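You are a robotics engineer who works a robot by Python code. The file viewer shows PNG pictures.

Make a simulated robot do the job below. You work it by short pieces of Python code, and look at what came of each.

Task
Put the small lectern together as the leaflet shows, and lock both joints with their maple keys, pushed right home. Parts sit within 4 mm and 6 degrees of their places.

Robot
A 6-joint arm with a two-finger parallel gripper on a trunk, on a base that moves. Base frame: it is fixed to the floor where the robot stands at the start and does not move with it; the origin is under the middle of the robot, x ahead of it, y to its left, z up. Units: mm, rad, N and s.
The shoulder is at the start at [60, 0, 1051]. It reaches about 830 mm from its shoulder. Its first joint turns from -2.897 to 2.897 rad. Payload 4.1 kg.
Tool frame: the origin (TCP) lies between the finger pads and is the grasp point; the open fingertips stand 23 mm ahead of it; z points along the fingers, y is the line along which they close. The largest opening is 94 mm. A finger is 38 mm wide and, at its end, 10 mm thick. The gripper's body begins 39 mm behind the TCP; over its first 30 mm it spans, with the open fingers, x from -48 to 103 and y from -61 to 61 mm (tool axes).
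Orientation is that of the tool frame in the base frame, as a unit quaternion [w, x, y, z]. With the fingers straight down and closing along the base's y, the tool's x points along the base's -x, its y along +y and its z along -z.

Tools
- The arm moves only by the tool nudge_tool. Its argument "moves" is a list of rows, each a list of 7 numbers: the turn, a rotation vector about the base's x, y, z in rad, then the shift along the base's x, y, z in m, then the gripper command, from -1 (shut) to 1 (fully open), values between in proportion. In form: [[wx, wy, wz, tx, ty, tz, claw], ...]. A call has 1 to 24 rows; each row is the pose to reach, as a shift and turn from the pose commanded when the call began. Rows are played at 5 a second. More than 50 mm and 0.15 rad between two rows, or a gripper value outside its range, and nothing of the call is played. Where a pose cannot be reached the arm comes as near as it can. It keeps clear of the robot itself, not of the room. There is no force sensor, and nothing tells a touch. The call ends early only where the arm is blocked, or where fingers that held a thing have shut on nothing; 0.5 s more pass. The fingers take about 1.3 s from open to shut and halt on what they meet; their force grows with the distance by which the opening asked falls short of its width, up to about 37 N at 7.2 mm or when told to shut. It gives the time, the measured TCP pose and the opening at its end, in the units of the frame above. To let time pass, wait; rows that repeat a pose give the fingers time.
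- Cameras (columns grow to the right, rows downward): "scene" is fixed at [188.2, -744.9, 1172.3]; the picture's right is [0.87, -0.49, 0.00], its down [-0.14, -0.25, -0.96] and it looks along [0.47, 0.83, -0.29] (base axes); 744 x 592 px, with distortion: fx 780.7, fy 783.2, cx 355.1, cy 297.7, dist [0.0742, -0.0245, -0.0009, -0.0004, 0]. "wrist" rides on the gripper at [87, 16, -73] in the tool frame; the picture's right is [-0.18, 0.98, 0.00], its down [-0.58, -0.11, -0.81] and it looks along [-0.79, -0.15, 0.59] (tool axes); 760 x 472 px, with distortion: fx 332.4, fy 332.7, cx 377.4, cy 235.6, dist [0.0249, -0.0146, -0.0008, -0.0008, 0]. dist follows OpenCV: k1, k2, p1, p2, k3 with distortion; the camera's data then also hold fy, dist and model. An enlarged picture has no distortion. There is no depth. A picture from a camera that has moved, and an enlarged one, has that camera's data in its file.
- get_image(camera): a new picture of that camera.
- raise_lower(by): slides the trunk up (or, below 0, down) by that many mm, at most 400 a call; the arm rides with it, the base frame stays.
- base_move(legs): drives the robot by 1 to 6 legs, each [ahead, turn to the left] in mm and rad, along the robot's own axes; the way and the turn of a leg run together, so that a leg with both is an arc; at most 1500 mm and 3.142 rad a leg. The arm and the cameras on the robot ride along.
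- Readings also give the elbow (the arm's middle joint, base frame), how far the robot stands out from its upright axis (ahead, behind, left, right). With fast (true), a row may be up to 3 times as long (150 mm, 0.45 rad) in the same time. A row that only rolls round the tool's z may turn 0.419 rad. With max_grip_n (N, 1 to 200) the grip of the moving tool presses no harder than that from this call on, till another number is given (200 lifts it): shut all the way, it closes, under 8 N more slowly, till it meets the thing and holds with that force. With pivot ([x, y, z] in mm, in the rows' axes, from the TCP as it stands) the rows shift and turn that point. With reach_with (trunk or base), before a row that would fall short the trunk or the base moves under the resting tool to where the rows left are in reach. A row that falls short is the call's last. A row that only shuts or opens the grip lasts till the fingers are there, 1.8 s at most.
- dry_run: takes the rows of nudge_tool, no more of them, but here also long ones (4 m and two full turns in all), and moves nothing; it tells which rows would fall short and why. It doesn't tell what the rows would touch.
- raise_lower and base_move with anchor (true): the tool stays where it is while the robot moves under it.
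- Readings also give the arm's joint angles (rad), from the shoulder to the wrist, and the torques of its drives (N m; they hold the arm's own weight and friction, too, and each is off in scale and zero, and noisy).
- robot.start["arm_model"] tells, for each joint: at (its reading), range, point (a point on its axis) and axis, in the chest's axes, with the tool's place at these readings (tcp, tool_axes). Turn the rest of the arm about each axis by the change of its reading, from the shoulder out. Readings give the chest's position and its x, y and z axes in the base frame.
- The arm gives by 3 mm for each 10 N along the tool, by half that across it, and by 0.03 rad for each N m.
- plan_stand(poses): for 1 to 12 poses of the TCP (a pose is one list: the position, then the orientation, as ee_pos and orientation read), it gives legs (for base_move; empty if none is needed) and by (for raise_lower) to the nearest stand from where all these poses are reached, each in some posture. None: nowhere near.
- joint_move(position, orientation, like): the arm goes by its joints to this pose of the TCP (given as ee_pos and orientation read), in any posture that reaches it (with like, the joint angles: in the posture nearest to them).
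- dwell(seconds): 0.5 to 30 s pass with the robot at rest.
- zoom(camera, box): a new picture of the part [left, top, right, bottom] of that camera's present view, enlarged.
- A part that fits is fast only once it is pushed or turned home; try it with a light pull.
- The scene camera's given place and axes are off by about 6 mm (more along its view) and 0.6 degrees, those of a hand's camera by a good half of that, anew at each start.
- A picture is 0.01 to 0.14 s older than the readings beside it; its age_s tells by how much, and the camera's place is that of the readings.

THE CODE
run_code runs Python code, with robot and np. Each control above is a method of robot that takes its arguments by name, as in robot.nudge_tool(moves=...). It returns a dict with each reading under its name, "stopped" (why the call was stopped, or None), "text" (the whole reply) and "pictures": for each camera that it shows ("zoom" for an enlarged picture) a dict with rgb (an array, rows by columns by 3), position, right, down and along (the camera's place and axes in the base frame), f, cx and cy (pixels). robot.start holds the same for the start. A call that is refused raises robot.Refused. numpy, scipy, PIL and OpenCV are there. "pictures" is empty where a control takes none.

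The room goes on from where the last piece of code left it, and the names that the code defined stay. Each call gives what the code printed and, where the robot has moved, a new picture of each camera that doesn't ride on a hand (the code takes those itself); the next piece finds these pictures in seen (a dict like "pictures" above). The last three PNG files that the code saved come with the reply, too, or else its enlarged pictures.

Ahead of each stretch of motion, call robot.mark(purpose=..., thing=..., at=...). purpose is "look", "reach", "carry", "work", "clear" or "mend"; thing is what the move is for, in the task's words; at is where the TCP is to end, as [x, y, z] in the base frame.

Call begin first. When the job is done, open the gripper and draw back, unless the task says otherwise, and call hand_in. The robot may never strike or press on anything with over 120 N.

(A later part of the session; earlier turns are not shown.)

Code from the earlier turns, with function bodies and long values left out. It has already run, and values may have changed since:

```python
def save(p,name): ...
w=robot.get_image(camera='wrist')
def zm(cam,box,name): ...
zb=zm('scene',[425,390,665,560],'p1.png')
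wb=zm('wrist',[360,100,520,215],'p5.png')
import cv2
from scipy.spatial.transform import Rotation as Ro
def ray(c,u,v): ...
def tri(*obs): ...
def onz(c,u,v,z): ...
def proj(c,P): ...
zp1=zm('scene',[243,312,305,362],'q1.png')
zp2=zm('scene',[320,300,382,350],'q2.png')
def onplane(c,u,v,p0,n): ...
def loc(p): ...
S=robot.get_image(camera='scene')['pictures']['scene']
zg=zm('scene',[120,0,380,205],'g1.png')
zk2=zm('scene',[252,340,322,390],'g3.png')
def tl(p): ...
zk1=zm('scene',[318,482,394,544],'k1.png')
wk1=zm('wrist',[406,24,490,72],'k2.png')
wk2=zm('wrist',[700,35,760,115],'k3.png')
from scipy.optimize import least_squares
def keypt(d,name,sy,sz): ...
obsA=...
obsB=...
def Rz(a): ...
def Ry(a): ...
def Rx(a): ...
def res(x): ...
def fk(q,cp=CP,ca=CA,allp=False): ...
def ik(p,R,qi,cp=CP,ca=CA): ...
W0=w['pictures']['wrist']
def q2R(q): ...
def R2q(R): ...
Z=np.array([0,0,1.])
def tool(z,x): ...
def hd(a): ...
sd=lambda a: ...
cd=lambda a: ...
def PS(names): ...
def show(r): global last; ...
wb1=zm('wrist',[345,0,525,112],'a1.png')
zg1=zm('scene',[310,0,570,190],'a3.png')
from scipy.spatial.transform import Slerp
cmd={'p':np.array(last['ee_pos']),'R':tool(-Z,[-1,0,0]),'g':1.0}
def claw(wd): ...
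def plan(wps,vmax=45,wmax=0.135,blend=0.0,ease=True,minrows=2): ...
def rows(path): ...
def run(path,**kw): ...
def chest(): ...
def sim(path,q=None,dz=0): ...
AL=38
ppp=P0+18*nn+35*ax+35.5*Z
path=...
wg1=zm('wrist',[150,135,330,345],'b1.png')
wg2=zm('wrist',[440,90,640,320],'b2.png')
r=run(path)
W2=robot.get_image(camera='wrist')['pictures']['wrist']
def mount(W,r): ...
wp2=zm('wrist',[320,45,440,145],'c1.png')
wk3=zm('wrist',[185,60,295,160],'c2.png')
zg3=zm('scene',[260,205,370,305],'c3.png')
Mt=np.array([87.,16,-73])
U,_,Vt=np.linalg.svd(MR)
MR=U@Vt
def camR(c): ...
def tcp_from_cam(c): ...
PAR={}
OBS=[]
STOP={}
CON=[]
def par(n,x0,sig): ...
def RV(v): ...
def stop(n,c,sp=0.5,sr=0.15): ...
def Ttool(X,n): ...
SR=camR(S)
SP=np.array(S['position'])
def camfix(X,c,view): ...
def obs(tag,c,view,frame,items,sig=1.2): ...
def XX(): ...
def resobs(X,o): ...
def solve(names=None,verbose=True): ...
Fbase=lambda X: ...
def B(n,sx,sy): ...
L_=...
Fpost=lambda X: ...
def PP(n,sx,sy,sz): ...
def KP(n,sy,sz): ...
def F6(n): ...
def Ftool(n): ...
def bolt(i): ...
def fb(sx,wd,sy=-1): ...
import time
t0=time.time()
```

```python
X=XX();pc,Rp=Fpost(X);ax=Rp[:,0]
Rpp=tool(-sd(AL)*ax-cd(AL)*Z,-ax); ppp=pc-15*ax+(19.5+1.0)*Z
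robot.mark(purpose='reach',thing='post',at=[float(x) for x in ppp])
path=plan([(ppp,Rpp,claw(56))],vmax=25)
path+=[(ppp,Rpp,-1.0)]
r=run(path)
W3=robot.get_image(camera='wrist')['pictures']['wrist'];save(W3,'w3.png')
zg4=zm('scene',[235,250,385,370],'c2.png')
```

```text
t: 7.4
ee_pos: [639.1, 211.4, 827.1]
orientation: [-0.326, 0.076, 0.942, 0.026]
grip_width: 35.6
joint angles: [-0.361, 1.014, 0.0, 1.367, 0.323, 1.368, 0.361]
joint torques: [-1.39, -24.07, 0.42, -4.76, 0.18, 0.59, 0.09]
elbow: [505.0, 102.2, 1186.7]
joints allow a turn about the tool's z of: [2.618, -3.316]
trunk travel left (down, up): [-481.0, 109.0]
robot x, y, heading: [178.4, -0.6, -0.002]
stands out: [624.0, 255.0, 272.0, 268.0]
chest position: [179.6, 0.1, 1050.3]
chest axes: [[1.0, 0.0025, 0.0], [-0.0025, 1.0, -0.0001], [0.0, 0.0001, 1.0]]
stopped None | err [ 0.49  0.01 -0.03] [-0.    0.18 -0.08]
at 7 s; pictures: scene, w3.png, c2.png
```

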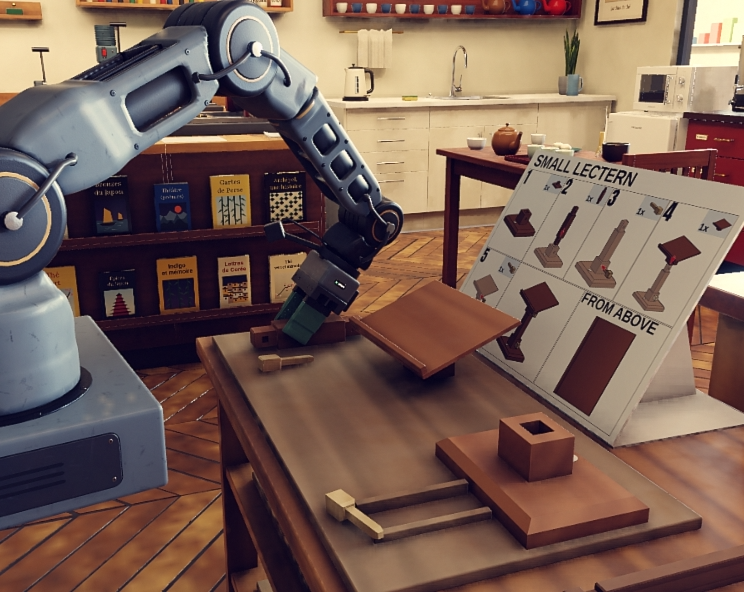

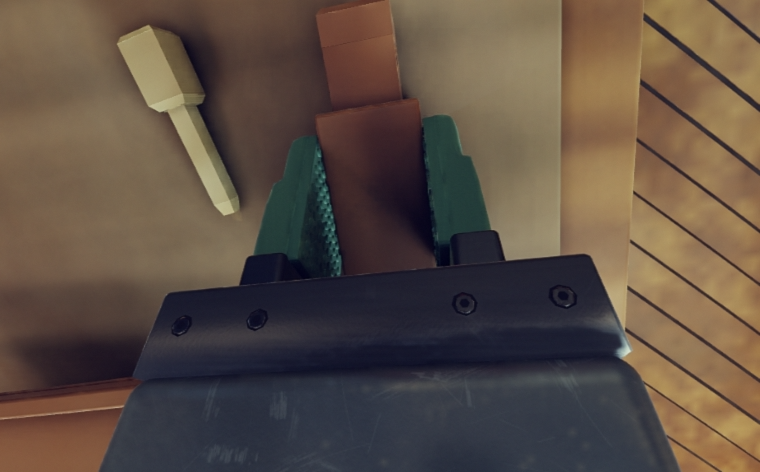

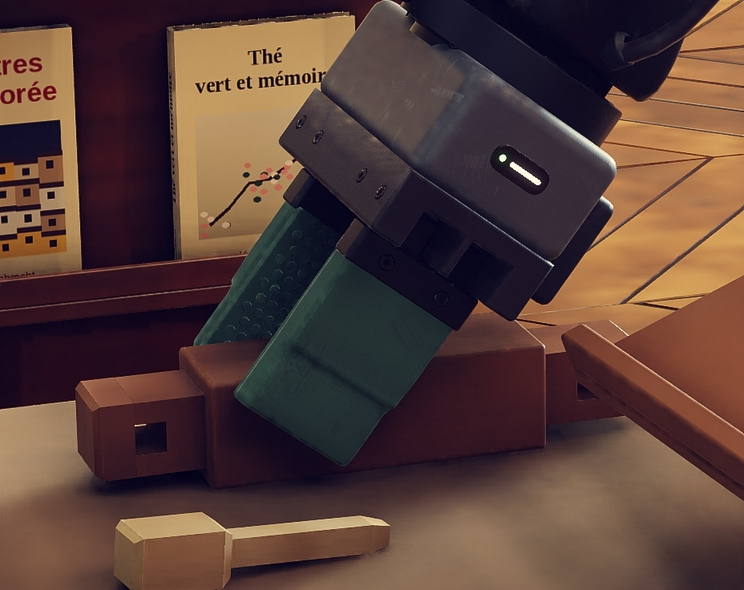

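```python
wp3=zm('wrist',[290,0,450,125],'c1.png')
wk4=zm('wrist',[95,15,270,225],'c2.png')
stop('3',W3)
X=XX()
def inv(T): return (-T[1].T@T[0],T[1].T)
def mul(A,B_): return (A[0]+A[1]@B_[0],A[1]@B_[1])
G=mul(inv(Ttool(X,'3')),Fpost(X));print(G)
bp,bR=Fbase(X);Xb=bR[:,0];Yb=bR[:,1];SC=bp+X['bd'][0]*Z
Tposthome=(SC+50*Z,np.stack([Z,Yb,-Xb],1))
Th=mul(Tposthome,inv(G));print(Th)
hover=Th[0]+42*Z
cp,ca=chest()
qa,_=ik(cmd['p']+[-10,0,70],cmd['R'],last['joint angles'],cp,ca)
qb,e=ik(hover+25*Z,Th[1],[.7,.5,0,2.2,-.7,-.6,.4],cp,ca);print(qa,qb,e)
for t in np.linspace(0,1,13):
    q=qa+(qb-qa)*t;p,R=fk(q,cp,ca);pp_,RR=mul((p,R),G);print(q,p.round(0),R[:,2],(pp_-82*RR[:,0]).round(0),(pp_+82*RR[:,0]).round(0))
```

```text
(array([-25.54,  -1.1 ,   7.42]), array([[-0.78,  0.  ,  0.62],
       [ 0.  ,  1.  ,  0.  ],
       [-0.62,  0.  , -0.78]]))
(array([ 640.62, -246.83,  884.95]), array([[-0.61,  0.16,  0.77],
       [ 0.1 ,  0.99, -0.13],
       [-0.78,  0.  , -0.62]]))
[-0.37  0.83  0.    1.45  0.33  1.46  0.39] [ 0.71  0.36  0.    2.25 -1.02 -0.5   0.62] 2.0877042466778156e-13
[-0.37  0.83  0.    1.45  0.33  1.46  0.39] [629. 211. 897.] [-0.61  0.1  -0.79] [563. 221. 875.] [725. 195. 876.]
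[-0.28  0.79  0.    1.52  0.22  1.29  0.41] [656. 157. 884.] [-0.47  0.07 -0.88] [596. 168. 851.] [753. 134. 880.]
[-0.19  0.75  0.    1.58  0.11  1.13  0.42] [680. 101. 876.] [-0.33  0.02 -0.95] [625. 112. 833.] [775.  73. 888.]
[-0.1   0.71  0.    1.65 -0.01  0.97  0.44] [698.  44. 872.] [-0.18 -0.04 -0.98] [651.  53. 821.] [789.  15. 901.]
[-0.01  0.67  0.    1.72 -0.12  0.8   0.46] [711. -11. 873.] [-0.04 -0.1  -0.99] [671.  -5. 816.] [796. -40. 916.]
[ 0.08  0.63  0.    1.78 -0.23  0.64  0.48] [718. -64. 877.] [ 0.09 -0.16 -0.98] [687. -60. 815.] [797. -90. 933.]
[ 0.17  0.59  0.    1.85 -0.35  0.48  0.5 ] [ 720. -111.  885.] [ 0.21 -0.21 -0.95] [ 697. -111.  819.] [ 791. -133.  951.]
[ 0.26  0.55  0.    1.92 -0.46  0.31  0.52] [ 717. -152.  894.] [ 0.33 -0.24 -0.91] [ 702. -155.  826.] [ 780. -170.  970.]
[ 0.35  0.51  0.    1.98 -0.57  0.15  0.54] [ 709. -186.  905.] [ 0.44 -0.26 -0.86] [ 702. -192.  836.] [ 764. -200.  988.]
[ 0.44  0.47  0.    2.05 -0.68 -0.01  0.56] [ 697. -213.  917.] [ 0.54 -0.25 -0.8 ] [ 698. -221.  847.] [ 743. -222. 1005.]
[ 0.53  0.43  0.    2.11 -0.8  -0.18  0.58] [ 681. -232.  929.] [ 0.63 -0.23 -0.74] [ 690. -240.  860.] [ 719. -238. 1021.]
[ 0.62  0.39  0.    2.18 -0.91 -0.34  0.6 ] [ 662. -243.  940.] [ 0.71 -0.19 -0.68] [ 677. -250.  872.] [ 692. -248. 1036.]
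[ 0.71  0.36  0.    2.25 -1.02 -0.5   0.62] [ 641. -247.  952.] [ 0.77 -0.13 -0.62] [ 662. -251.  885.] [ 662. -251. 1049.]
at 7 s; pictures: c1.png, c2.png
```

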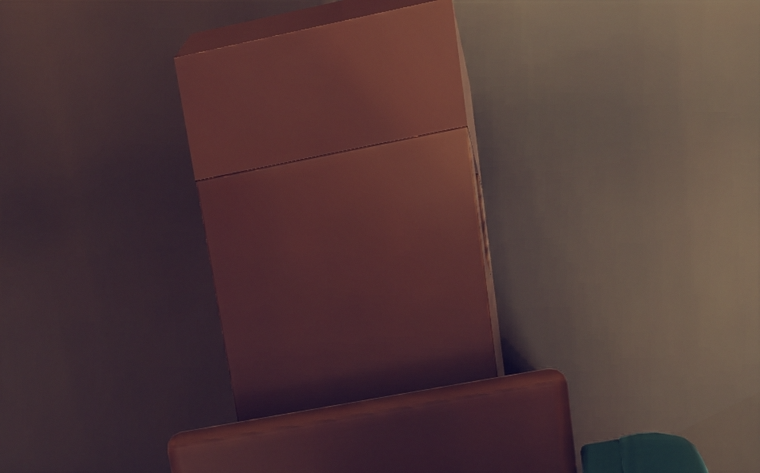

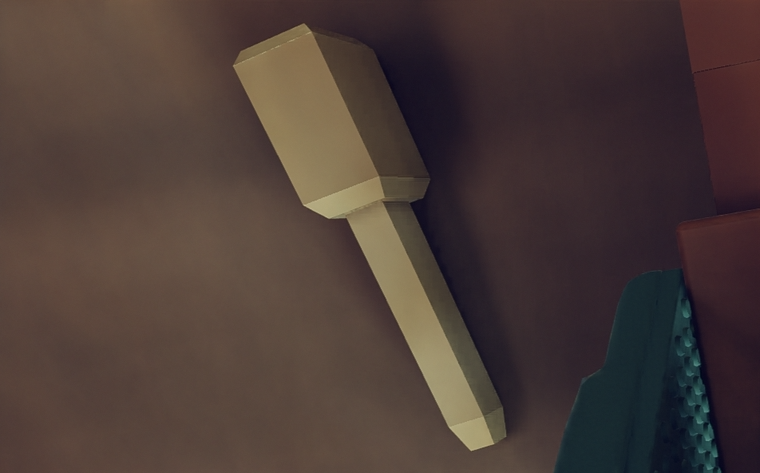

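```python
obs('wk4',wk4,'3',F6('kB'),[(KP('hr',-1,1),233,66),(KP('hr',1,1),313,31),(KP('hr',1,-1),373,48),(KP('hf',-1,1),303,205),(KP('hf',1,1),379,177),(KP('hf',1,-1),430,179),(KP('hff',-1,1),328,219),(KP('hrr',-1,1),241,51),(KP('hrr',1,1),305,23),(KP('s1',-1,1),448,427),(KP('s1',1,1),483,416),(KP('s1',1,-1),503,407),(KP('t',-1,1),470,451),(KP('t',1,1),493,444),(KP('t',1,-1),507,436)],2)
obs('zg4',zg4,'S',Ftool('3'),[(bolt(0),300,122),(bolt(1),317,137),(bolt(2),362,175),(bolt(3),381,192),(fb(1,35.6),387,263),(fb(-1,35.6),442,299)],1.5)
G0=G
par('pg',np.zeros(6),[3,3,3,.2,1,.2])
Gp=lambda X:(G0[0]+X['pg'][:3],G0[1]@RV(X['pg'][3:]))
Fheld=lambda n:(lambda X:mul(Ttool(X,n),Gp(X)))
obs('wp3',wp3,'3',Fheld('3'),[(PP('c',-1,-1,1),175,58),(PP('e',-1,-1,1),192,34),(PP('seam',-1,-1,1),195,181),(PP('seam',-1,1,1),467,127),(PP('b',-1,-1,1),170,434),(PP('b',-1,1,1),562,369)],2)
obs('zg4p',zg4,'S',Fheld('3'),[(PP('b',-1,-1,-1),215,489),(PP('b',-1,1,1),180,349),(PP('b',1,-1,-1),546,447),(PP('b',1,-1,1),545,347),(PP('h1',-1,-1,1),135,425),(PP('h0',-1,-1,1),167,421),(PP('h0',-1,-1,-1),167,451),(PP('h1',-1,-1,-1),136,455),(PP('c',-1,1,1),81,381)],1.5)
CON.append(lambda X:Gp(X)[0][1]/0.2)
solve()
X=XX();G=Gp(X);print(G)
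bp,bR=Fbase(X);Xb=bR[:,0];Yb=bR[:,1];SC=bp+X['bd'][0]*Z
Tposthome=(SC+50*Z,np.stack([Z,Yb,-Xb],1))
Th=mul(Tposthome,inv(G));print(Th)
from scipy.interpolate import PchipInterpolator
def wristpath(ts,ps,ws,Rend,g0,g1,vmax=45,wmax=0.135):
    cp,ca=chest();q=np.array(last['joint angles'])
    qs,_=ik(cmd['p'],cmd['R'],q,cp,ca)
    qe,e=ik(ps[-1],Rend,np.r_[-np.arctan2(ps[-1][1],ps[-1][0]-240),.6,0,1.9,ws[-1]],cp,ca);print('end',qe,e)
    P=PchipInterpolator([0]+ts,[cmd['p']]+ps);Wj=PchipInterpolator([0]+ts,[qs[4:]]+ws[:-1]+[qe[4:]])
    T=np.linspace(0,1,81);out=[];q=qs.copy()
    for t in T:
        wj=Wj(t);p=P(t)
        f=least_squares(lambda x:fk(np.r_[x[0],x[1],0,x[2],wj],cp,ca)[0]-p,q[[0,1,3]]);q=np.r_[f.x[0],f.x[1],0,f.x[2],wj]
        out.append((p,Ro.from_matrix(fk(q,cp,ca)[1]).as_matrix(),g0+(g1-g0)*t))
    out[-1]=(ps[-1],Rend,g1)
    return plan(out[1:],vmax,wmax)
hover=Th[0]+42*Z
path=wristpath([.12,.35,.62,.88,1],[cmd['p']+[-12,0,65],np.array([600,120,975]),np.array([600,-70,990]),hover+[-8,25,38],hover],[[.33,1.35,.37],[.2,.85,.25],[0,0,-.05],[-.8,-.5,.45],[-.9,-.55,.5]],Th[1],-1,-1)
sim(path)
for p,R,g in path:
    pp_,RR=mul((p,R),G);print((pp_-82*RR[:,0]).round(0),(pp_+82*RR[:,0]).round(0),'cam',(p+R@Mt).round(0))
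d=robot.dry_run(moves=rows(path));print({k:v for k,v in d.items() if k!='pictures'})
```

```text
sc [ 5.66  3.3   0.24  0.21 -0.    0.01] +- [1.03 0.9  0.94 0.03 0.06 0.07]
wm [ 1.22 -0.03 -1.76 -0.04 -0.44  0.06] +- [0.46 0.18 0.69 0.08 0.12 0.1 ]
e0 [ 0.16 -0.26  0.18  0.03 -0.02  0.  ] +- [0.5  0.59 0.45 0.09 0.1  0.09]
e1 [-0.08  0.4   0.59 -0.02 -0.01 -0.02] +- [0.42 0.43 0.4  0.09 0.1  0.1 ]
e2 [-0.38  0.44  0.31  0.06  0.    0.01] +- [0.38 0.41 0.39 0.12 0.1  0.1 ]
mat [791.42] +- [0.72]
base [ 661.84 -250.8    -9.4 ] +- [0.64 0.5  0.1 ]
bd [59.6  22.63 26.83 11.53 12.52 21.72 59.99 84.99 13.63  9.04] +- [0.22 0.1  0.1  0.12 0.11 0.24 0.13 0.12 0.27 0.13]
post [653.25 209.74  -9.09] +- [0.59 0.5  0.17]
pd [15.89 17.85 10.98 11.99 79.97 81.91 10.64  9.47 70.35 61.47  4.44] +- [0.1  0.1  0.09 0.07 0.12 0.13 0.12 0.18 0.1  0.14 0.1 ]
kd [16.03 16.02 28.18  3.21  2.04  8.15  8.09 47.76  6.04  5.49] +- [0.07 0.08 0.13 0.11 0.11 0.13 0.14 0.14 0.12 0.13]
kA [ 482.32 -218.74  800.95  -86.35   -3.92    0.01] +- [0.59 0.46 0.74 0.13 0.13 0.37]
kB [577.62 140.02 798.9   -1.04   4.97   0.07] +- [0.56 0.5  0.71 0.16 0.14 0.46]
gd [ 26.2   39.38  21.59 -47.88  10.04  62.9  -32.5 ] +- [0.37 0.18 0.14 0.66 0.12 0.67 0.67]
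e3 [ 0.37 -0.85 -1.37  0.03 -0.05 -0.  ] +- [0.38 0.45 0.44 0.13 0.12 0.1 ]
pg [ 1.88  1.13 -1.14 -0.04  0.05 -0.02] +- [0.39 0.15 0.7  0.19 0.21 0.13]
{'zb': 0.9, 'wb': 0.6, 'wb1': 0.5, 'zp1': 1.6, 'zp2': 1.0, 'wp2': 1.0, 'kAS': 0.6, 'kA0': 0.5, 'kBS': 1.2, 'kB0': 1.0, 'wk3': 0.6, 'zg': 0.3, 'zg1': 0.3, 'zg1t': 0.5, 'zg3': 0.4, 'wg1': 0.4, 'wg2': 0.9, 'wk4': 0.6, 'zg4': 0.6, 'wp3': 1.2, 'zg4p': 0.5}
(array([-23.66,   0.03,   6.29]), array([[-0.79, -0.  ,  0.62],
       [ 0.  ,  1.  ,  0.  ],
       [-0.62,  0.  , -0.79]]))
(array([ 642.51, -247.65,  886.33]), array([[-0.61,  0.16,  0.78],
       [ 0.1 ,  0.99, -0.13],
       [-0.79,  0.  , -0.62]]))
end [ 0.71  0.43  0.    2.24 -0.93 -0.54  0.51] 1.247448330494367e-11
[635. 211. 849.] [-0.37  0.93  0.    1.42  0.33  1.37  0.36] 0.0 elbow [ 493.  101. 1203.] wrist [740. 193. 990.]
[627. 211. 891.] [-0.37  0.79  0.    1.52  0.33  1.35  0.37] 0.0 elbow [ 469.   94. 1240.] wrist [ 723.  192. 1038.]
[616. 197. 926.] [-0.36  0.62  0.    1.67  0.31  1.26  0.35] 0.0 elbow [ 436.   79. 1280.] wrist [ 695.  175. 1083.]
[609. 176. 947.] [-0.34  0.48  0.    1.81  0.28  1.14  0.32] 0.0 elbow [ 404.   63. 1308.] wrist [ 666.  152. 1113.]
[603. 153. 962.] [-0.31  0.35  0.    1.93  0.24  1.02  0.29] 0.0 elbow [ 374.   48. 1328.] wrist [ 639.  129. 1134.]
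[600. 129. 973.] [-0.27  0.24  0.    2.04  0.21  0.9   0.26] 0.0 elbow [ 345.   34. 1342.] wrist [ 613.  106. 1147.]
[600. 103. 978.] [-0.22  0.15  0.    2.14  0.18  0.77  0.22] 0.0 elbow [ 321.   24. 1351.] wrist [ 590.   81. 1153.]
[600.  75. 982.] [-0.16  0.08  0.    2.24  0.16  0.63  0.17] 0.0 elbow [ 299.   15. 1356.] wrist [ 568.   56. 1154.]
[600.  45. 985.] [-0.09  0.01  0.    2.32  0.13  0.49  0.11] 0.0 elbow [ 279.    9. 1360.] wrist [ 546.   32. 1152.]
[600.  14. 987.] [-0.02 -0.04  0.    2.4   0.1   0.35  0.05] 0.0 elbow [ 263.    6. 1361.] wrist [ 526.    9. 1148.]
[600. -20. 989.] [ 0.06 -0.07  0.    2.47  0.07  0.2  -0.01] 0.0 elbow [ 253.    4. 1362.] wrist [ 508.  -14. 1140.]
[600. -57. 990.] [ 0.16 -0.08  0.    2.52  0.02  0.05 -0.05] 0.0 elbow [ 250.    3. 1362.] wrist [ 493.  -38. 1130.]
[602. -99. 989.] [ 0.27 -0.05  0.    2.54 -0.09 -0.11 -0.01] 0.0 elbow [ 260.   -0. 1362.] wrist [ 484.  -67. 1117.]
[ 610. -142.  985.] [ 0.4   0.03  0.    2.51 -0.3  -0.26  0.11] 0.0 elbow [ 282.  -13. 1359.] wrist [ 484. -101. 1102.]
[ 622. -183.  979.] [ 0.53  0.14  0.    2.45 -0.55 -0.39  0.29] 0.0 elbow [ 308.  -35. 1353.] wrist [ 487. -144. 1087.]
[ 634. -222.  966.] [ 0.65  0.27  0.    2.34 -0.8  -0.5   0.45] 0.0 elbow [ 333.  -66. 1340.] wrist [ 494. -191. 1070.]
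[ 641. -243.  943.] [ 0.7   0.38  0.    2.27 -0.9  -0.54  0.5 ] 0.0 elbow [ 354.  -91. 1326.] wrist [ 502. -218. 1049.]
[ 643. -248.  928.] [ 0.71  0.43  0.    2.24 -0.93 -0.54  0.51] 0.0 elbow [ 363. -100. 1319.] wrist [ 505. -225. 1038.]
[569. 222. 827.] [731. 196. 831.] cam [612. 231. 959.]
[562. 223. 866.] [724. 196. 879.] cam [ 598.  230. 1000.]
[555. 209. 894.] [714. 181. 925.] cam [ 575.  214. 1032.]
[552. 188. 908.] [706. 160. 959.] cam [ 554.  192. 1047.]
[553. 166. 916.] [698. 137. 986.] cam [ 536.  169. 1054.]
[556. 142. 920.] [ 691.  113. 1009.] cam [ 522.  146. 1054.]
[563. 116. 920.] [ 685.   87. 1025.] cam [ 512.  121. 1049.]
[571.  87. 919.] [ 678.   59. 1040.] cam [ 503.   94. 1040.]
[579.  55. 918.] [ 670.   31. 1053.] cam [ 497.   67. 1030.]
[587.  21. 918.] [ 661.    2. 1064.] cam [ 492.   38. 1019.]
[595. -17. 919.] [ 652.  -27. 1072.] cam [ 490.    8. 1006.]
[602. -59. 920.] [ 643.  -60. 1079.] cam [490. -26. 994.]
[ 611. -107.  920.] [ 636.  -98. 1082.] cam [494. -63. 981.]
[ 624. -152.  917.] [ 637. -138. 1080.] cam [ 504. -103.  967.]
[ 640. -192.  912.] [ 642. -181. 1075.] cam [ 517. -144.  954.]
[ 656. -229.  900.] [ 650. -223. 1064.] cam [ 529. -186.  938.]
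[ 661. -247.  876.] [ 658. -245. 1040.] cam [ 534. -208.  917.]
[ 662. -251.  861.] [ 662. -251. 1025.] cam [ 535. -214.  905.]
{'stopped': None, 'text': 'would fall short: row 13 (row 13: joint 3 at its end (1 is at the shoulder); short by 36.0 mm and 0.105 rad; another posture of the arm reaches the last pose; with reach_with the robot looks for a place from which the rows are in reach)', 'would fall short': 'row 13 (row 13: joint 3 at its end (1 is at the shoulder); short by 36.0 mm and 0.105 rad; another posture of the arm reaches the last pose; with reach_with the robot looks for a place from which the rows are in reach)'}
at 7 s; pictures: scene
```

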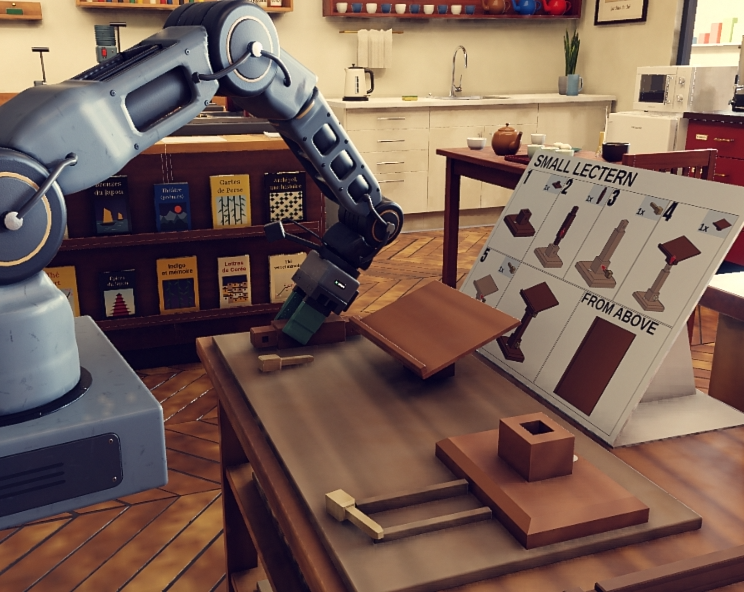

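```python
for n in '0123': PAR['e'+n]['s']=np.array([.8]*3+[.1]*3)
solve(verbose=False);X=XX();print({k:X[k] for k in('e0','e1','e2','e3','mat','base','wm','sc')})
G=Gp(X);bp,bR=Fbase(X);Xb=bR[:,0];Yb=bR[:,1];SC=bp+X['bd'][0]*Z
Tposthome=(SC+50*Z,np.stack([Z,Yb,-Xb],1));Th=mul(Tposthome,inv(G));hover=Th[0]+42*Z
path=wristpath([.12,.35,.62,.88,1],[cmd['p']+[-3,0,65],np.array([640,120,975]),np.array([660,-70,980]),hover+[2,25,34],hover],[[.33,1.35,.37],[.2,.85,.25],[0,0,-.05],[-.8,-.5,.45],[-.9,-.55,.5]],Th[1],-1,-1)
sim(path)
for p,R,g in path:
    pp_,RR=mul((p,R),G);print((pp_-82*RR[:,0]).round(0),(pp_+82*RR[:,0]).round(0),'cam',(p+R@Mt).round(0))
print(robot.dry_run(moves=rows(path))['text'])
```

```text
{'e0': array([ 0.09, -0.01,  0.32,  0.01, -0.01,  0.  ]), 'e1': array([-0.09,  0.53,  0.75, -0.03,  0.  , -0.01]), 'e2': array([-0.4 ,  0.38,  0.18,  0.03,  0.  ,  0.01]), 'e3': array([ 0.33, -1.01, -1.57,  0.  , -0.03, -0.01]), 'mat': array([791.27]), 'base': array([ 661.78, -250.83,   -9.4 ]), 'wm': array([ 1.3 ,  0.01, -1.69, -0.02, -0.44,  0.08]), 'sc': array([5.34, 3.23, 0.49, 0.19, 0.  , 0.  ])}
end [ 0.71  0.43  0.    2.24 -0.93 -0.54  0.51] 4.043857411324529e-13
[637. 211. 850.] [-0.37  0.93  0.    1.41  0.33  1.37  0.36] 0.0 elbow [ 493.  101. 1203.] wrist [741. 193. 991.]
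[636. 211. 894.] [-0.37  0.79  0.    1.5   0.33  1.35  0.37] 0.0 elbow [ 470.   93. 1240.] wrist [ 729.  190. 1043.]
[636. 196. 928.] [-0.35  0.64  0.    1.61  0.31  1.25  0.35] 0.0 elbow [ 443.   78. 1275.] wrist [ 709.  172. 1087.]
[637. 176. 949.] [-0.32  0.52  0.    1.73  0.28  1.14  0.32] 0.0 elbow [ 416.   62. 1300.] wrist [ 688.  149. 1117.]
[638. 153. 965.] [-0.28  0.41  0.    1.83  0.24  1.02  0.29] 0.0 elbow [ 390.   48. 1319.] wrist [ 665.  126. 1137.]
[640. 127. 974.] [-0.24  0.31  0.    1.93  0.21  0.89  0.26] 0.0 elbow [ 366.   36. 1333.] wrist [ 643.  101. 1149.]
[642.  97. 976.] [-0.19  0.24  0.    2.03  0.18  0.74  0.21] 0.0 elbow [ 347.   26. 1342.] wrist [ 622.   75. 1151.]
[646.  66. 978.] [-0.12  0.19  0.    2.12  0.15  0.59  0.15] 0.0 elbow [ 332.   17. 1348.] wrist [ 604.   48. 1149.]
[651.  32. 979.] [-0.06  0.14  0.    2.19  0.12  0.43  0.08] 0.0 elbow [ 320.   10. 1352.] wrist [ 587.   22. 1143.]
[655.  -3. 979.] [0.02 0.12 0.   2.26 0.09 0.27 0.02] 0.0 elbow [ 313.    4. 1354.] wrist [ 572.   -3. 1135.]
[659. -41. 980.] [ 0.1   0.11  0.    2.31  0.05  0.11 -0.03] 0.0 elbow [ 310.   -2. 1354.] wrist [ 558.  -30. 1125.]
[660. -85. 980.] [ 0.2   0.12  0.    2.35 -0.04 -0.05 -0.04] 0.0 elbow [ 313.  -10. 1354.] wrist [ 545.  -60. 1112.]
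[ 656. -129.  978.] [ 0.32  0.15  0.    2.37 -0.23 -0.21  0.07] 0.0 elbow [ 319.  -21. 1351.] wrist [ 531.  -95. 1098.]
[ 651. -174.  973.] [ 0.47  0.21  0.    2.37 -0.49 -0.36  0.25] 0.0 elbow [ 329.  -40. 1347.] wrist [ 517. -138. 1083.]
[ 645. -217.  964.] [ 0.62  0.29  0.    2.32 -0.77 -0.49  0.43] 0.0 elbow [ 340.  -66. 1338.] wrist [ 505. -187. 1068.]
[ 643. -242.  943.] [ 0.69  0.38  0.    2.26 -0.9  -0.53  0.5 ] 0.0 elbow [ 355.  -90. 1326.] wrist [ 504. -217. 1049.]
[ 642. -248.  928.] [ 0.71  0.43  0.    2.24 -0.93 -0.54  0.51] 0.0 elbow [ 363. -100. 1319.] wrist [ 505. -225. 1038.]
[571. 223. 828.] [733. 195. 833.] cam [614. 231. 960.]
[572. 223. 868.] [732. 195. 884.] cam [ 604.  229. 1003.]
[576. 209. 894.] [733. 179. 930.] cam [ 591.  213. 1032.]
[582. 189. 908.] [733. 157. 964.] cam [ 579.  192. 1046.]
[590. 167. 916.] [731. 134. 993.] cam [ 567.  169. 1053.]
[598. 141. 919.] [ 727.  108. 1014.] cam [ 558.  145. 1052.]
[608. 110. 916.] [ 724.   79. 1028.] cam [ 550.  117. 1043.]
[620.  77. 913.] [ 720.   49. 1040.] cam [ 547.   87. 1031.]
[633.  41. 911.] [ 716.   18. 1051.] cam [ 545.   55. 1018.]
[646.   2. 910.] [ 711.  -13. 1060.] cam [ 546.   22. 1004.]
[658. -42. 910.] [ 705.  -46. 1067.] cam [548. -14. 990.]
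[666. -90. 910.] [ 697.  -84. 1071.] cam [549. -53. 976.]
[ 669. -138.  909.] [ 685. -125. 1072.] cam [548. -95. 962.]
[ 669. -183.  906.] [ 672. -170. 1069.] cam [ 545. -138.  949.]
[ 666. -223.  898.] [ 661. -217. 1062.] cam [ 540. -182.  936.]
[ 663. -246.  876.] [ 660. -244. 1040.] cam [ 536. -208.  917.]
[ 662. -251.  861.] [ 662. -251. 1025.] cam [ 535. -214.  905.]
would fall short: row 12, 13 (row 12: the arm can't take that pose from this posture; short by 18.0 mm and 0.052 rad; another posture of the arm reaches the last pose; with reach_with the robot looks for a place from which the rows are in reach)
at 7 s; pictures: scene
```

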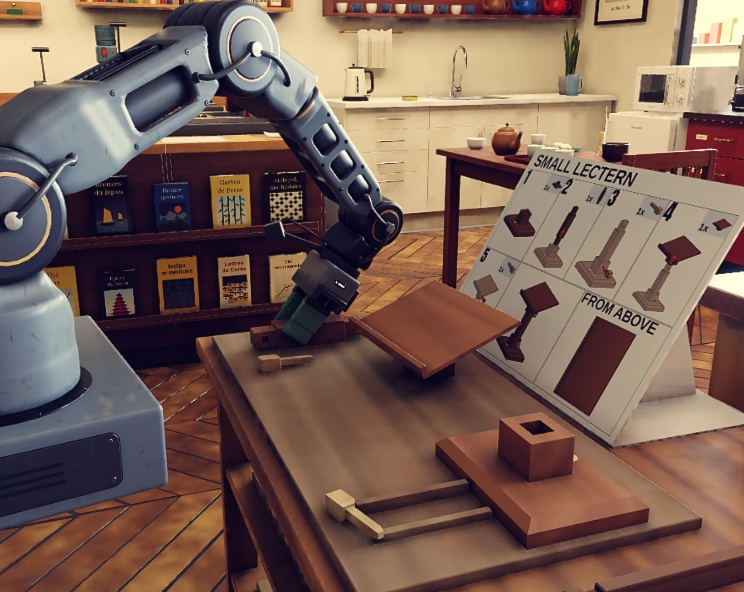

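```python
cp,ca=chest()
Rl=Slerp([0,1],Ro.from_matrix([cmd['R'],Th[1]]))(0.3).as_matrix()
pl=np.array([590,150,975.])
path=plan([(cmd['p']+[-8,0,55],Slerp([0,1],Ro.from_matrix([cmd['R'],Th[1]]))(0.04).as_matrix(),-1),(pl,Rl,-1)],blend=0.8)
qa=sim(path)
hover=Th[0]+52*Z
qb,e=ik(hover,Th[1],[.7,.5,0,2.2,-.7,-.6,.4],cp,ca);print(qa,qb,e)
for t in np.linspace(0,1,13):
    q=qa+(qb-qa)*t;p,R=fk(q,cp,ca);pp_,RR=mul((p,R),G);print(q,p.round(0),(pp_-82*RR[:,0]).round(0),(pp_+82*RR[:,0]).round(0))
print(robot.dry_run(moves=rows(path))['text'])
```

```text
[636. 211. 848.] [-0.37  0.94  0.    1.42  0.33  1.37  0.36] 0.0 elbow [ 493.  102. 1203.] wrist [740. 195. 990.]
[628. 205. 885.] [-0.37  0.8   0.    1.52  0.3   1.34  0.38] 0.0 elbow [ 471.   94. 1238.] wrist [ 723.  190. 1033.]
[616. 189. 915.] [-0.37  0.63  0.    1.68  0.25  1.23  0.39] 0.0 elbow [ 439.   82. 1277.] wrist [ 693.  177. 1074.]
[604. 171. 944.] [-0.36  0.47  0.    1.82  0.2   1.14  0.41] 0.0 elbow [ 402.   66. 1309.] wrist [ 660.  162. 1111.]
[594. 157. 965.] [-0.36  0.35  0.    1.92  0.15  1.08  0.43] 0.0 elbow [ 372.   54. 1328.] wrist [ 635.  150. 1137.]
[590. 150. 975.] [-0.35  0.3   0.    1.96  0.13  1.05  0.44] 0.0 elbow [ 357.   49. 1335.] wrist [ 624.  145. 1149.]
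[-0.35  0.3   0.    1.96  0.13  1.05  0.44] [ 0.71  0.4   0.    2.24 -0.97 -0.52  0.55] 1.224924135918062e-13
[-0.35  0.3   0.    1.96  0.13  1.05  0.44] [590. 150. 975.] [540. 158. 927.] [ 684.  135. 1002.]
[-0.27  0.31  0.    1.98  0.03  0.92  0.45] [618. 108. 963.] [574. 116. 909.] [ 707.   90. 1001.]
[-0.18  0.31  0.    2.   -0.06  0.79  0.46] [642.  65. 953.] [605.  71. 894.] [ 726.   46. 1002.]
[-0.09  0.32  0.    2.03 -0.15  0.66  0.47] [661.  21. 947.] [631.  26. 884.] [ 739.    3. 1005.]
[-0.    0.33  0.    2.05 -0.24  0.53  0.48] [675. -21. 942.] [651. -18. 876.] [ 746.  -38. 1008.]
[ 0.09  0.34  0.    2.08 -0.33  0.4   0.49] [685. -62. 939.] [667. -61. 871.] [ 749.  -77. 1012.]
[ 0.18  0.35  0.    2.1  -0.42  0.26  0.5 ] [ 690. -100.  937.] [ 678. -101.  868.] [ 748. -112. 1016.]
[ 0.26  0.36  0.    2.12 -0.51  0.13  0.51] [ 691. -135.  936.] [ 685. -138.  866.] [ 742. -144. 1020.]
[ 0.35  0.36  0.    2.15 -0.6   0.    0.52] [ 688. -165.  936.] [ 687. -170.  866.] [ 732. -172. 1024.]
[ 0.44  0.37  0.    2.17 -0.69 -0.13  0.53] [ 681. -192.  936.] [ 686. -198.  866.] [ 719. -197. 1027.]
[ 0.53  0.38  0.    2.19 -0.78 -0.26  0.53] [ 671. -215.  936.] [ 681. -221.  867.] [ 703. -218. 1030.]
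[ 0.62  0.39  0.    2.22 -0.88 -0.39  0.54] [ 658. -234.  937.] [ 673. -238.  869.] [ 684. -236. 1032.]
[ 0.71  0.4   0.    2.24 -0.97 -0.52  0.55] [ 642. -248.  938.] [ 662. -251.  871.] [ 662. -251. 1035.]
every row is in reach
at 7 s; pictures: scene
```

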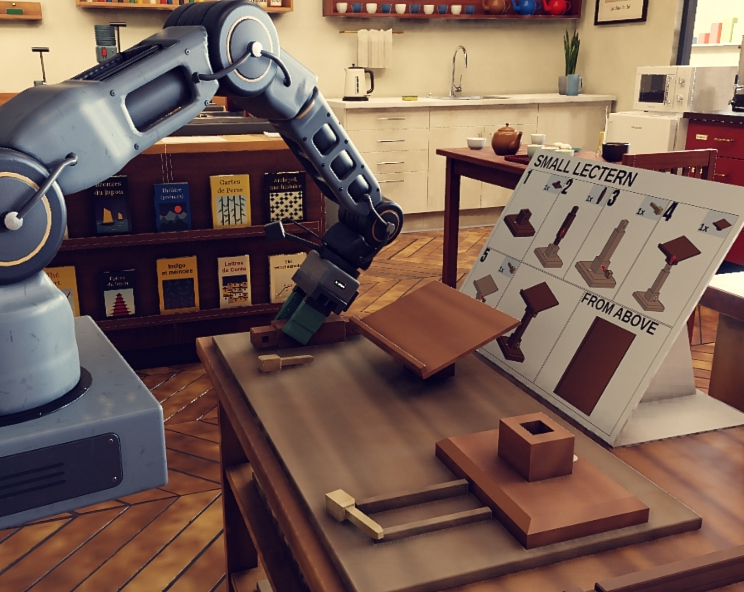

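```python
def jmove(p,R,like):
    r=robot.joint_move(position=[float(x) for x in p],orientation=R2q(R),like=[float(x) for x in like]);show(r)
    cmd['p'],cmd['R']=np.array(p,float),R
    print('stopped',r['stopped'],'| err',np.array(r['ee_pos'])-cmd['p'],np.degrees(Ro.from_matrix(q2R(r['orientation'])@cmd['R'].T).as_rotvec()));return r
fl=lambda p:[round(float(x),1) for x in p]
pl=np.array([590,145,995.]);hover=Th[0]+54*Z
path=plan([(cmd['p']+[-8,0,55],Slerp([0,1],Ro.from_matrix([cmd['R'],Th[1]]))(0.04).as_matrix(),-1),(pl,Rl,-1)],blend=0.8)
robot.mark(purpose='carry',thing='post',at=fl(Th[0]))
r=run(path)
if r['stopped'] is None and r['grip_width']>30: r=jmove(hover,Th[1],qb)
W4=robot.get_image(camera='wrist')['pictures']['wrist'];save(W4,'w4.png')
z4a=zm('scene',[470,350,620,490],'c1.png')
z4b=zm('scene',[420,215,640,400],'c2.png')
```

```text
t: 9.0
ee_pos: [590.2, 145.2, 994.5]
orientation: [-0.096, 0.079, 0.992, 0.01]
grip_width: 35.6
joint angles: [-0.344, 0.264, 0.0, 1.951, 0.112, 1.096, 0.445]
joint torques: [-1.14, -15.28, 0.17, -6.34, -0.07, 0.34, 0.21]
elbow: [350.0, 40.2, 1340.8]
joints allow a turn about the tool's z of: [2.443, -3.316]
trunk travel left (down, up): [-481.0, 109.0]
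robot x, y, heading: [178.4, -0.6, -0.002]
stands out: [496.0, 255.0, 272.0, 268.0]
chest position: [179.5, 0.0, 1050.2]
chest axes: [[1.0, 0.0026, 0.0002], [-0.0026, 1.0, 0.0], [-0.0001, 0.0, 1.0]]
stopped None | err [ 0.2  0.2 -0.5] [ 0.28 -0.04  0.05]
Traceback (most recent call last):
  File "code26", line 11, in <module>
    if r['stopped'] is None and r['grip_width']>30: r=jmove(hover,Th[1],qb)
                                                      ~~~~~^^^^^^^^^^^^^^^^
  File "code26", line 3, in jmove
    r=robot.joint_move(position=[float(x) for x in p],orientation=R2q(R),like=[float(x) for x in like]);show(r)
Refused: it found no way there; nothing moved
at 9 s; pictures: scene
```

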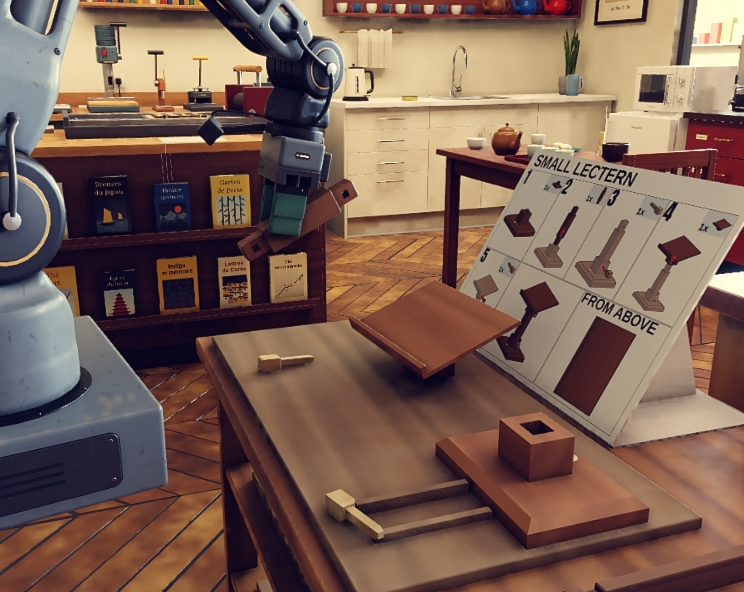

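```python
W3b=robot.get_image(camera='wrist')['pictures']['wrist'];save(W3b,'w3.png')
hover=Th[0]+42*Z
cp,ca=chest()
pA=plan([(hover+[0,30,35],Slerp([0,1],Ro.from_matrix([cmd['R'],Th[1]]))(0.95).as_matrix(),-1),(hover,Th[1],-1)],blend=1)
sim(pA);print(robot.dry_run(moves=rows(pA))['text'])
qa,_=ik(cmd['p'],cmd['R'],last['joint angles'],cp,ca)
for j6 in (0.3,0.15,0.08,0.04,0.0,-0.04,-0.08,-0.15,-0.3,-0.6):
    q=qa.copy();q[5]=j6;q[4]=0;q[6]=0;q[0]=0;p,R=fk(q,cp,ca)
    q[5]=0.4;p1,R1=fk(q,cp,ca)
    print(j6,robot.dry_run(moves=rows([(p1,R1,-1),(p,R,-1)]))['text'][:150])
```

```text
[593. 124. 993.] [-0.3   0.22  0.    1.99  0.09  1.04  0.42] 0.0 elbow [ 339.   36. 1344.] wrist [ 616.  120. 1169.]
[599.  81. 989.] [-0.21  0.16  0.    2.09  0.02  0.9   0.36] 0.0 elbow [ 322.   23. 1350.] wrist [ 601.   81. 1166.]
[605.  39. 986.] [-0.11  0.11  0.    2.17 -0.02  0.75  0.29] 0.0 elbow [ 309.   13. 1354.] wrist [ 586.   42. 1162.]
[612.  -4. 982.] [-0.    0.08  0.    2.24 -0.04  0.59  0.2 ] 0.0 elbow [ 299.    5. 1356.] wrist [ 571.    3. 1154.]
[618. -46. 978.] [ 0.12  0.07  0.    2.29 -0.    0.43  0.05] 0.0 elbow [ 296.   -2. 1357.] wrist [ 557.  -36. 1144.]
[624. -89. 975.] [ 0.25  0.08  0.    2.33  0.2   0.27 -0.27] 0.0 elbow [ 299.  -10. 1356.] wrist [ 543.  -76. 1132.]
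[ 630. -131.  971.] [ 0.38  0.12  0.    2.34  0.94  0.17 -1.11] 0.0 elbow [ 308.  -22. 1354.] wrist [ 531. -115. 1117.]
[ 636. -174.  967.] [ 0.51  0.19  0.    2.32  1.8   0.24 -2.06] 0.0 elbow [ 321.  -41. 1349.] wrist [ 521. -155. 1100.]
[ 641. -213.  956.] [ 0.62  0.29  0.    2.3   2.14  0.41 -2.48] 0.0 elbow [ 340.  -67. 1338.] wrist [ 510. -191. 1073.]
[ 642. -238.  940.] [ 0.68  0.38  0.    2.26  2.18  0.5  -2.58] 0.0 elbow [ 355.  -89. 1326.] wrist [ 507. -216. 1052.]
[ 642. -248.  928.] [ 0.71  0.43  0.    2.24  2.21  0.54 -2.63] 0.0 elbow [ 363. -101. 1319.] wrist [ 505. -225. 1038.]
every row is in reach
0.3 every row is in reach
0.15 every row is in reach
0.08 every row is in reach
0.04 every row is in reach
0.0 would fall short: row 2 (row 2: the arm can't take that pose from this posture; short by 4.0 mm and 0.017 rad; another posture of the arm reaches the 
-0.04 would fall short: row 2 (row 2: the arm can't take that pose from this posture; short by 12.0 mm and 0.07 rad; another posture of the arm reaches the 
-0.08 would fall short: row 2 (row 2: the arm can't take that pose from this posture; short by 17.0 mm and 0.105 rad; another posture of the arm reaches the
-0.15 would fall short: row 2 (row 2: the arm can't take that pose from this posture; short by 30.0 mm and 0.175 rad; another posture of the arm reaches the
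-0.3 would fall short: row 2 (row 2: the arm can't take that pose from this posture; short by 56.0 mm and 0.332 rad; another posture of the arm reaches the
-0.6 would fall short: row 2 (row 2: the arm can't take that pose from this posture; short by 104.0 mm and 0.611 rad; another posture of the arm reaches th
at 9 s; pictures: scene, w3.png
```

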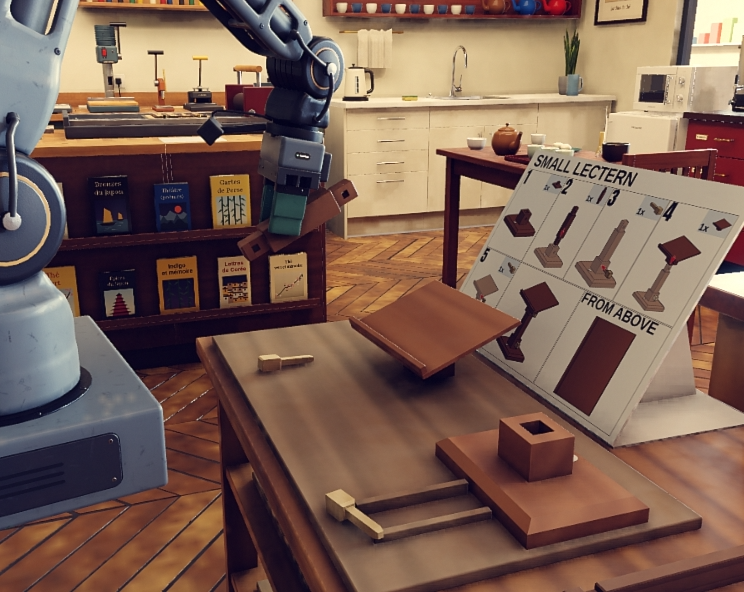

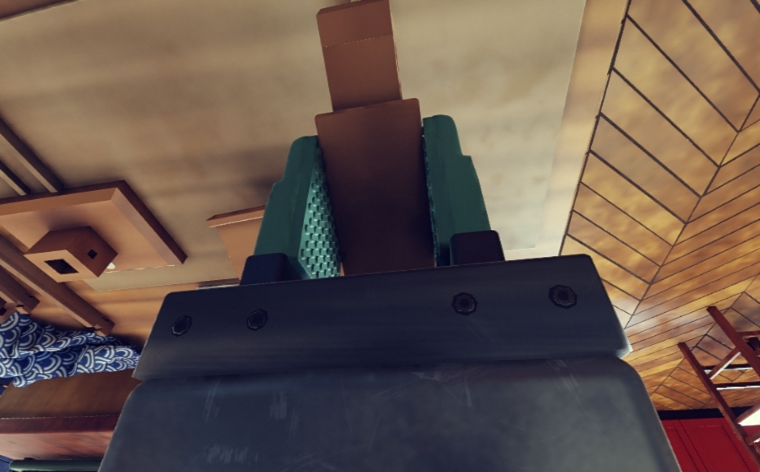

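```python
wh=zm('wrist',[15,215,130,290],'c1.png')
zg5=zm('scene',[225,130,375,270],'c2.png')
stop('3b',W3b,.8,.1)
def timed(dense,vmax=45,wmax=0.135,jmax=0.35,q=None,verbose=True,dz=0):
    cp,ca=chest();cp=cp+[0,0,dz];q=np.array(last['joint angles']) if q is None else q
    q,_=ik(cmd['p'],cmd['R'],q,cp,ca)
    D=[(cmd['p'],cmd['R'],cmd['g'])]+dense;L=[0];Q=[q]
    for a,b in zip(D[:-1],D[1:]):
        q2,e=ik(b[0],b[1],q,cp,ca)
        if e>0.5: print('ik err',e,b[0],q2)
        L.append(L[-1]+max(np.linalg.norm(b[0]-a[0])/vmax,Ro.from_matrix(b[1]@a[1].T).magnitude()/wmax,np.abs(q2-q).max()/jmax,1e-4));q=q2;Q.append(q)
    L=np.array(L);sl=Slerp(L,Ro.from_matrix(np.array([d[1] for d in D])));ps=np.array([d[0] for d in D]);Q=np.array(Q);n=2
    while True:
        v=np.ones(n)
        if n>=3: v[0]=.5;v[-1]=.35
        if n>=5: v[-2]=.75
        if v.sum()>=L[-1]: break
        n+=1
    out=[]
    for t in np.minimum(np.cumsum(v)/v.sum()*L[-1],L[-1]):
        out.append((np.array([np.interp(t,L,ps[:,k]) for k in range(3)]),sl(t).as_matrix(),float(np.interp(t,L,[d[2] for d in D]))))
        if verbose: print(out[-1][0].round(0),out[-1][1][:,2],np.array([np.interp(t,L,Q[:,k]) for k in range(7)]))
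    out[-1]=dense[-1];return out
def wristdense(ts,ps,ws,Rend,g0,g1):
    cp,ca=chest();q=np.array(last['joint angles'])
    qs,_=ik(cmd['p'],cmd['R'],q,cp,ca)
    qe,e=ik(ps[-1],Rend,np.r_[-np.arctan2(ps[-1][1],ps[-1][0]-240),.6,0,1.9,ws[-1]],cp,ca);print('end',qe,e)
    P=PchipInterpolator([0]+ts,[cmd['p']]+ps);Wj=PchipInterpolator([0]+ts,[qs[4:]]+ws[:-1]+[qe[4:]])
    out=[];q=qs.copy()
    for t in np.linspace(0,1,61)[1:]:
        wj=Wj(t);p=P(t)
        f=least_squares(lambda x:fk(np.r_[x[0],x[1],0,x[2],wj],cp,ca)[0]-p,q[[0,1,3]]);q=np.r_[f.x[0],f.x[1],0,f.x[2],wj]
        out.append((p,Ro.from_matrix(fk(q,cp,ca)[1]).as_matrix(),g0+(g1-g0)*t))
    out[-1]=(ps[-1],Rend,g1);return out
path=timed(wristdense([.3,.6,.88,1],[np.array([615,-5,985]),np.array([640,-120,972]),hover+[0,25,28],hover],[[.2,.6,.0],[1.1,.3,-1.25],[2.1,.47,-2.47],[2.2,.54,-2.6]],Th[1],-1,-1))
for p,R,g in path:
    pp_,RR=mul((p,R),G);print((pp_-82*RR[:,0]).round(0),(pp_+82*RR[:,0]).round(0),'cam',(p+R@Mt).round(0))
print(robot.dry_run(moves=rows(path+[(Th[0]-6*Z,Th[1],-1)]))['text'])
```

```text
end [ 0.71  0.43  0.    2.24  2.21  0.54 -2.63] 8.74833293690206e-12
[593. 127. 994.] [-0.14  0.05 -0.99] [-0.3   0.22  0.    1.99  0.12  1.04  0.43]
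[599.  87. 992.] [-0.02  0.09 -1.  ] [-0.19  0.15  0.    2.09  0.13  0.9   0.36]
[606.  43. 989.] [ 0.11  0.1  -0.99] [-0.07  0.1   0.    2.17  0.16  0.75  0.22]
[614.  -1. 985.] [ 0.23  0.08 -0.97] [0.06 0.08 0.   2.23 0.2  0.61 0.02]
[624. -42. 981.] [ 0.35  0.08 -0.93] [ 0.18  0.08  0.    2.26  0.35  0.48 -0.29]
[632. -72. 978.] [ 0.45  0.08 -0.89] [ 0.28  0.1   0.    2.29  0.61  0.38 -0.64]
[638. -98. 975.] [ 0.53  0.06 -0.85] [ 0.35  0.13  0.    2.3   0.89  0.32 -0.98]
[ 640. -127.  971.] [ 0.58  0.03 -0.81] [ 0.42  0.16  0.    2.3   1.17  0.3  -1.33]
[ 641. -155.  968.] [ 0.63  0.01 -0.77] [ 0.5   0.2   0.    2.29  1.45  0.33 -1.68]
[ 642. -183.  965.] [ 0.69 -0.02 -0.72] [ 0.57  0.24  0.    2.29  1.74  0.38 -2.03]
[ 642. -213.  959.] [ 0.75 -0.08 -0.66] [ 0.64  0.29  0.    2.28  2.03  0.45 -2.38]
[ 642. -239.  942.] [ 0.77 -0.12 -0.62] [ 0.69  0.38  0.    2.26  2.19  0.51 -2.59]
[ 642. -248.  928.] [ 0.78 -0.13 -0.62] [ 0.71  0.43  0.    2.24  2.21  0.54 -2.63]
[545. 138. 944.] [ 684.  108. 1025.] cam [ 522.  156. 1079.]
[558. 102. 936.] [ 685.   61. 1033.] cam [ 520.  117. 1069.]
[574.  59. 929.] [ 686.   16. 1040.] cam [ 518.   73. 1055.]
[589.  13. 921.] [ 688.  -25. 1047.] cam [ 518.   28. 1040.]
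[606. -29. 915.] [ 689.  -63. 1052.] cam [ 520.  -15. 1023.]
[622. -60. 910.] [ 689.  -91. 1056.] cam [ 524.  -46. 1007.]
[634. -88. 905.] [ 688. -116. 1058.] cam [528. -72. 994.]
[ 641. -119.  901.] [ 685. -142. 1057.] cam [ 530. -100.  983.]
[ 646. -149.  898.] [ 680. -169. 1057.] cam [ 530. -127.  972.]
[ 653. -178.  896.] [ 674. -194. 1058.] cam [ 531. -153.  959.]
[ 659. -213.  891.] [ 666. -220. 1055.] cam [ 534. -181.  942.]
[ 662. -242.  874.] [ 662. -242. 1038.] cam [ 535. -206.  919.]
[ 662. -251.  861.] [ 662. -251. 1025.] cam [ 535. -214.  905.]
every row is in reach
at 9 s; pictures: scene, c1.png, c2.png
```

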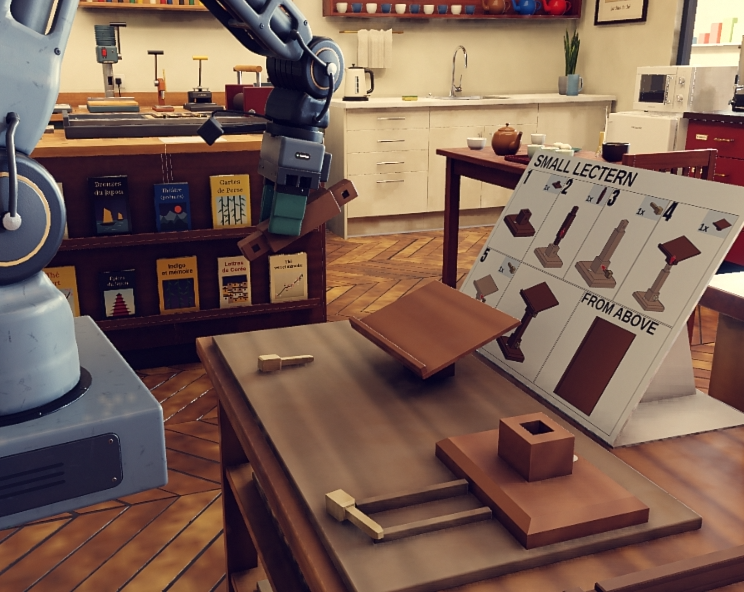

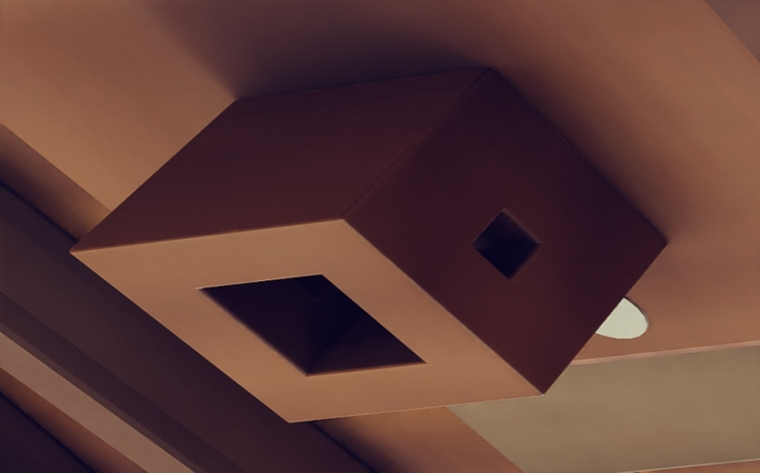

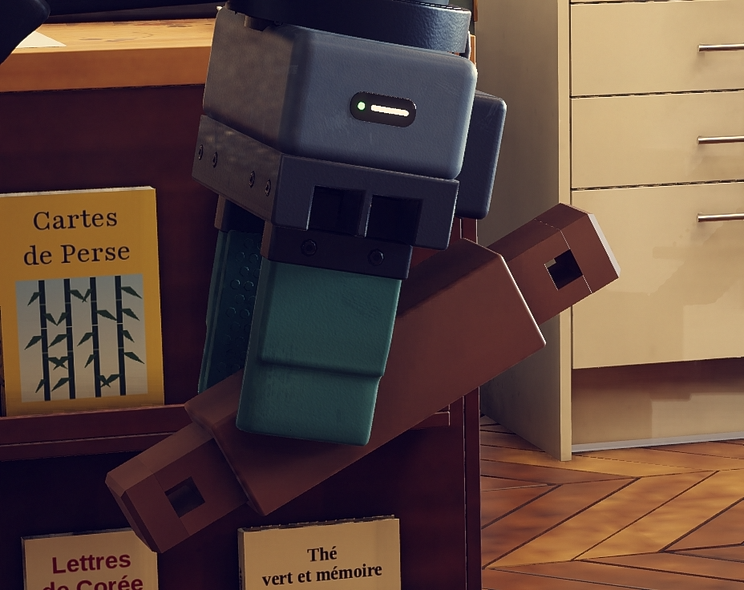

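```python
par('hd',[0,16,4.5,4.5],[.3,2,1,1])
KH=lambda sx,sz:(lambda X:(X['hd'][0]+sx*X['hd'][2],X['bd'][2],X['bd'][0]-X['hd'][1]+sz*X['hd'][3]))
obs('wh',wh,'3b',Fbase,[(B('t',-1,-1),70,251),(B('t',-1,1),343,219),(B('t',1,1),543,394),(B('t',1,-1),290,422),(B('h',-1,-1),197,289),(B('h',-1,1),323,274),(B('h',1,1),427,363),(B('h',1,-1),305,376),(B('sb',-1,-1),236,99),(B('sb',-1,1),488,67),(B('sb',1,1),668,242),(KH(-1,1),472,243),(KH(-1,-1),503,208),(KH(1,-1),542,244),(KH(1,1),510,279)],2)
obs('zg5',zg5,'S',Ftool('3b'),[(bolt(0),201,152),(bolt(1),215,159),(bolt(2),252,179),(bolt(3),268,187),(fb(1,35.6),309,248),(fb(-1,35.6),376,257)],1.5)
robot.mark(purpose='carry',thing='post',at=fl(Th[0]))
r=run(path)
W4=robot.get_image(camera='wrist')['pictures']['wrist'];save(W4,'w4.png')
z4a=zm('scene',[470,350,620,490],'c1.png')
z4b=zm('scene',[420,215,640,400],'c2.png')
```

```text
t: 12.0
ee_pos: [642.4, -247.5, 928.6]
orientation: [0.436, 0.071, 0.896, -0.034]
grip_width: 35.6
joint angles: [0.707, 0.424, 0.0, 2.241, 2.224, 0.541, -2.656]
joint torques: [-0.6, -17.08, 0.1, -4.88, 0.25, 1.11, 0.09]
elbow: [363.0, -102.0, 1318.2]
joints allow a turn about the tool's z of: [5.585, -0.349]
trunk travel left (down, up): [-481.0, 109.0]
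robot x, y, heading: [178.4, -0.6, -0.002]
stands out: [496.0, 255.0, 272.0, 294.0]
chest position: [179.7, 0.0, 1050.3]
chest axes: [[1.0, 0.0025, -0.0001], [-0.0025, 1.0, 0.0], [0.0001, 0.0, 1.0]]
stopped None | err [-0.09  0.18  0.26] [-0.01 -0.14  0.26]
at 12 s; pictures: scene, w4.png, c1.png, c2.png
```

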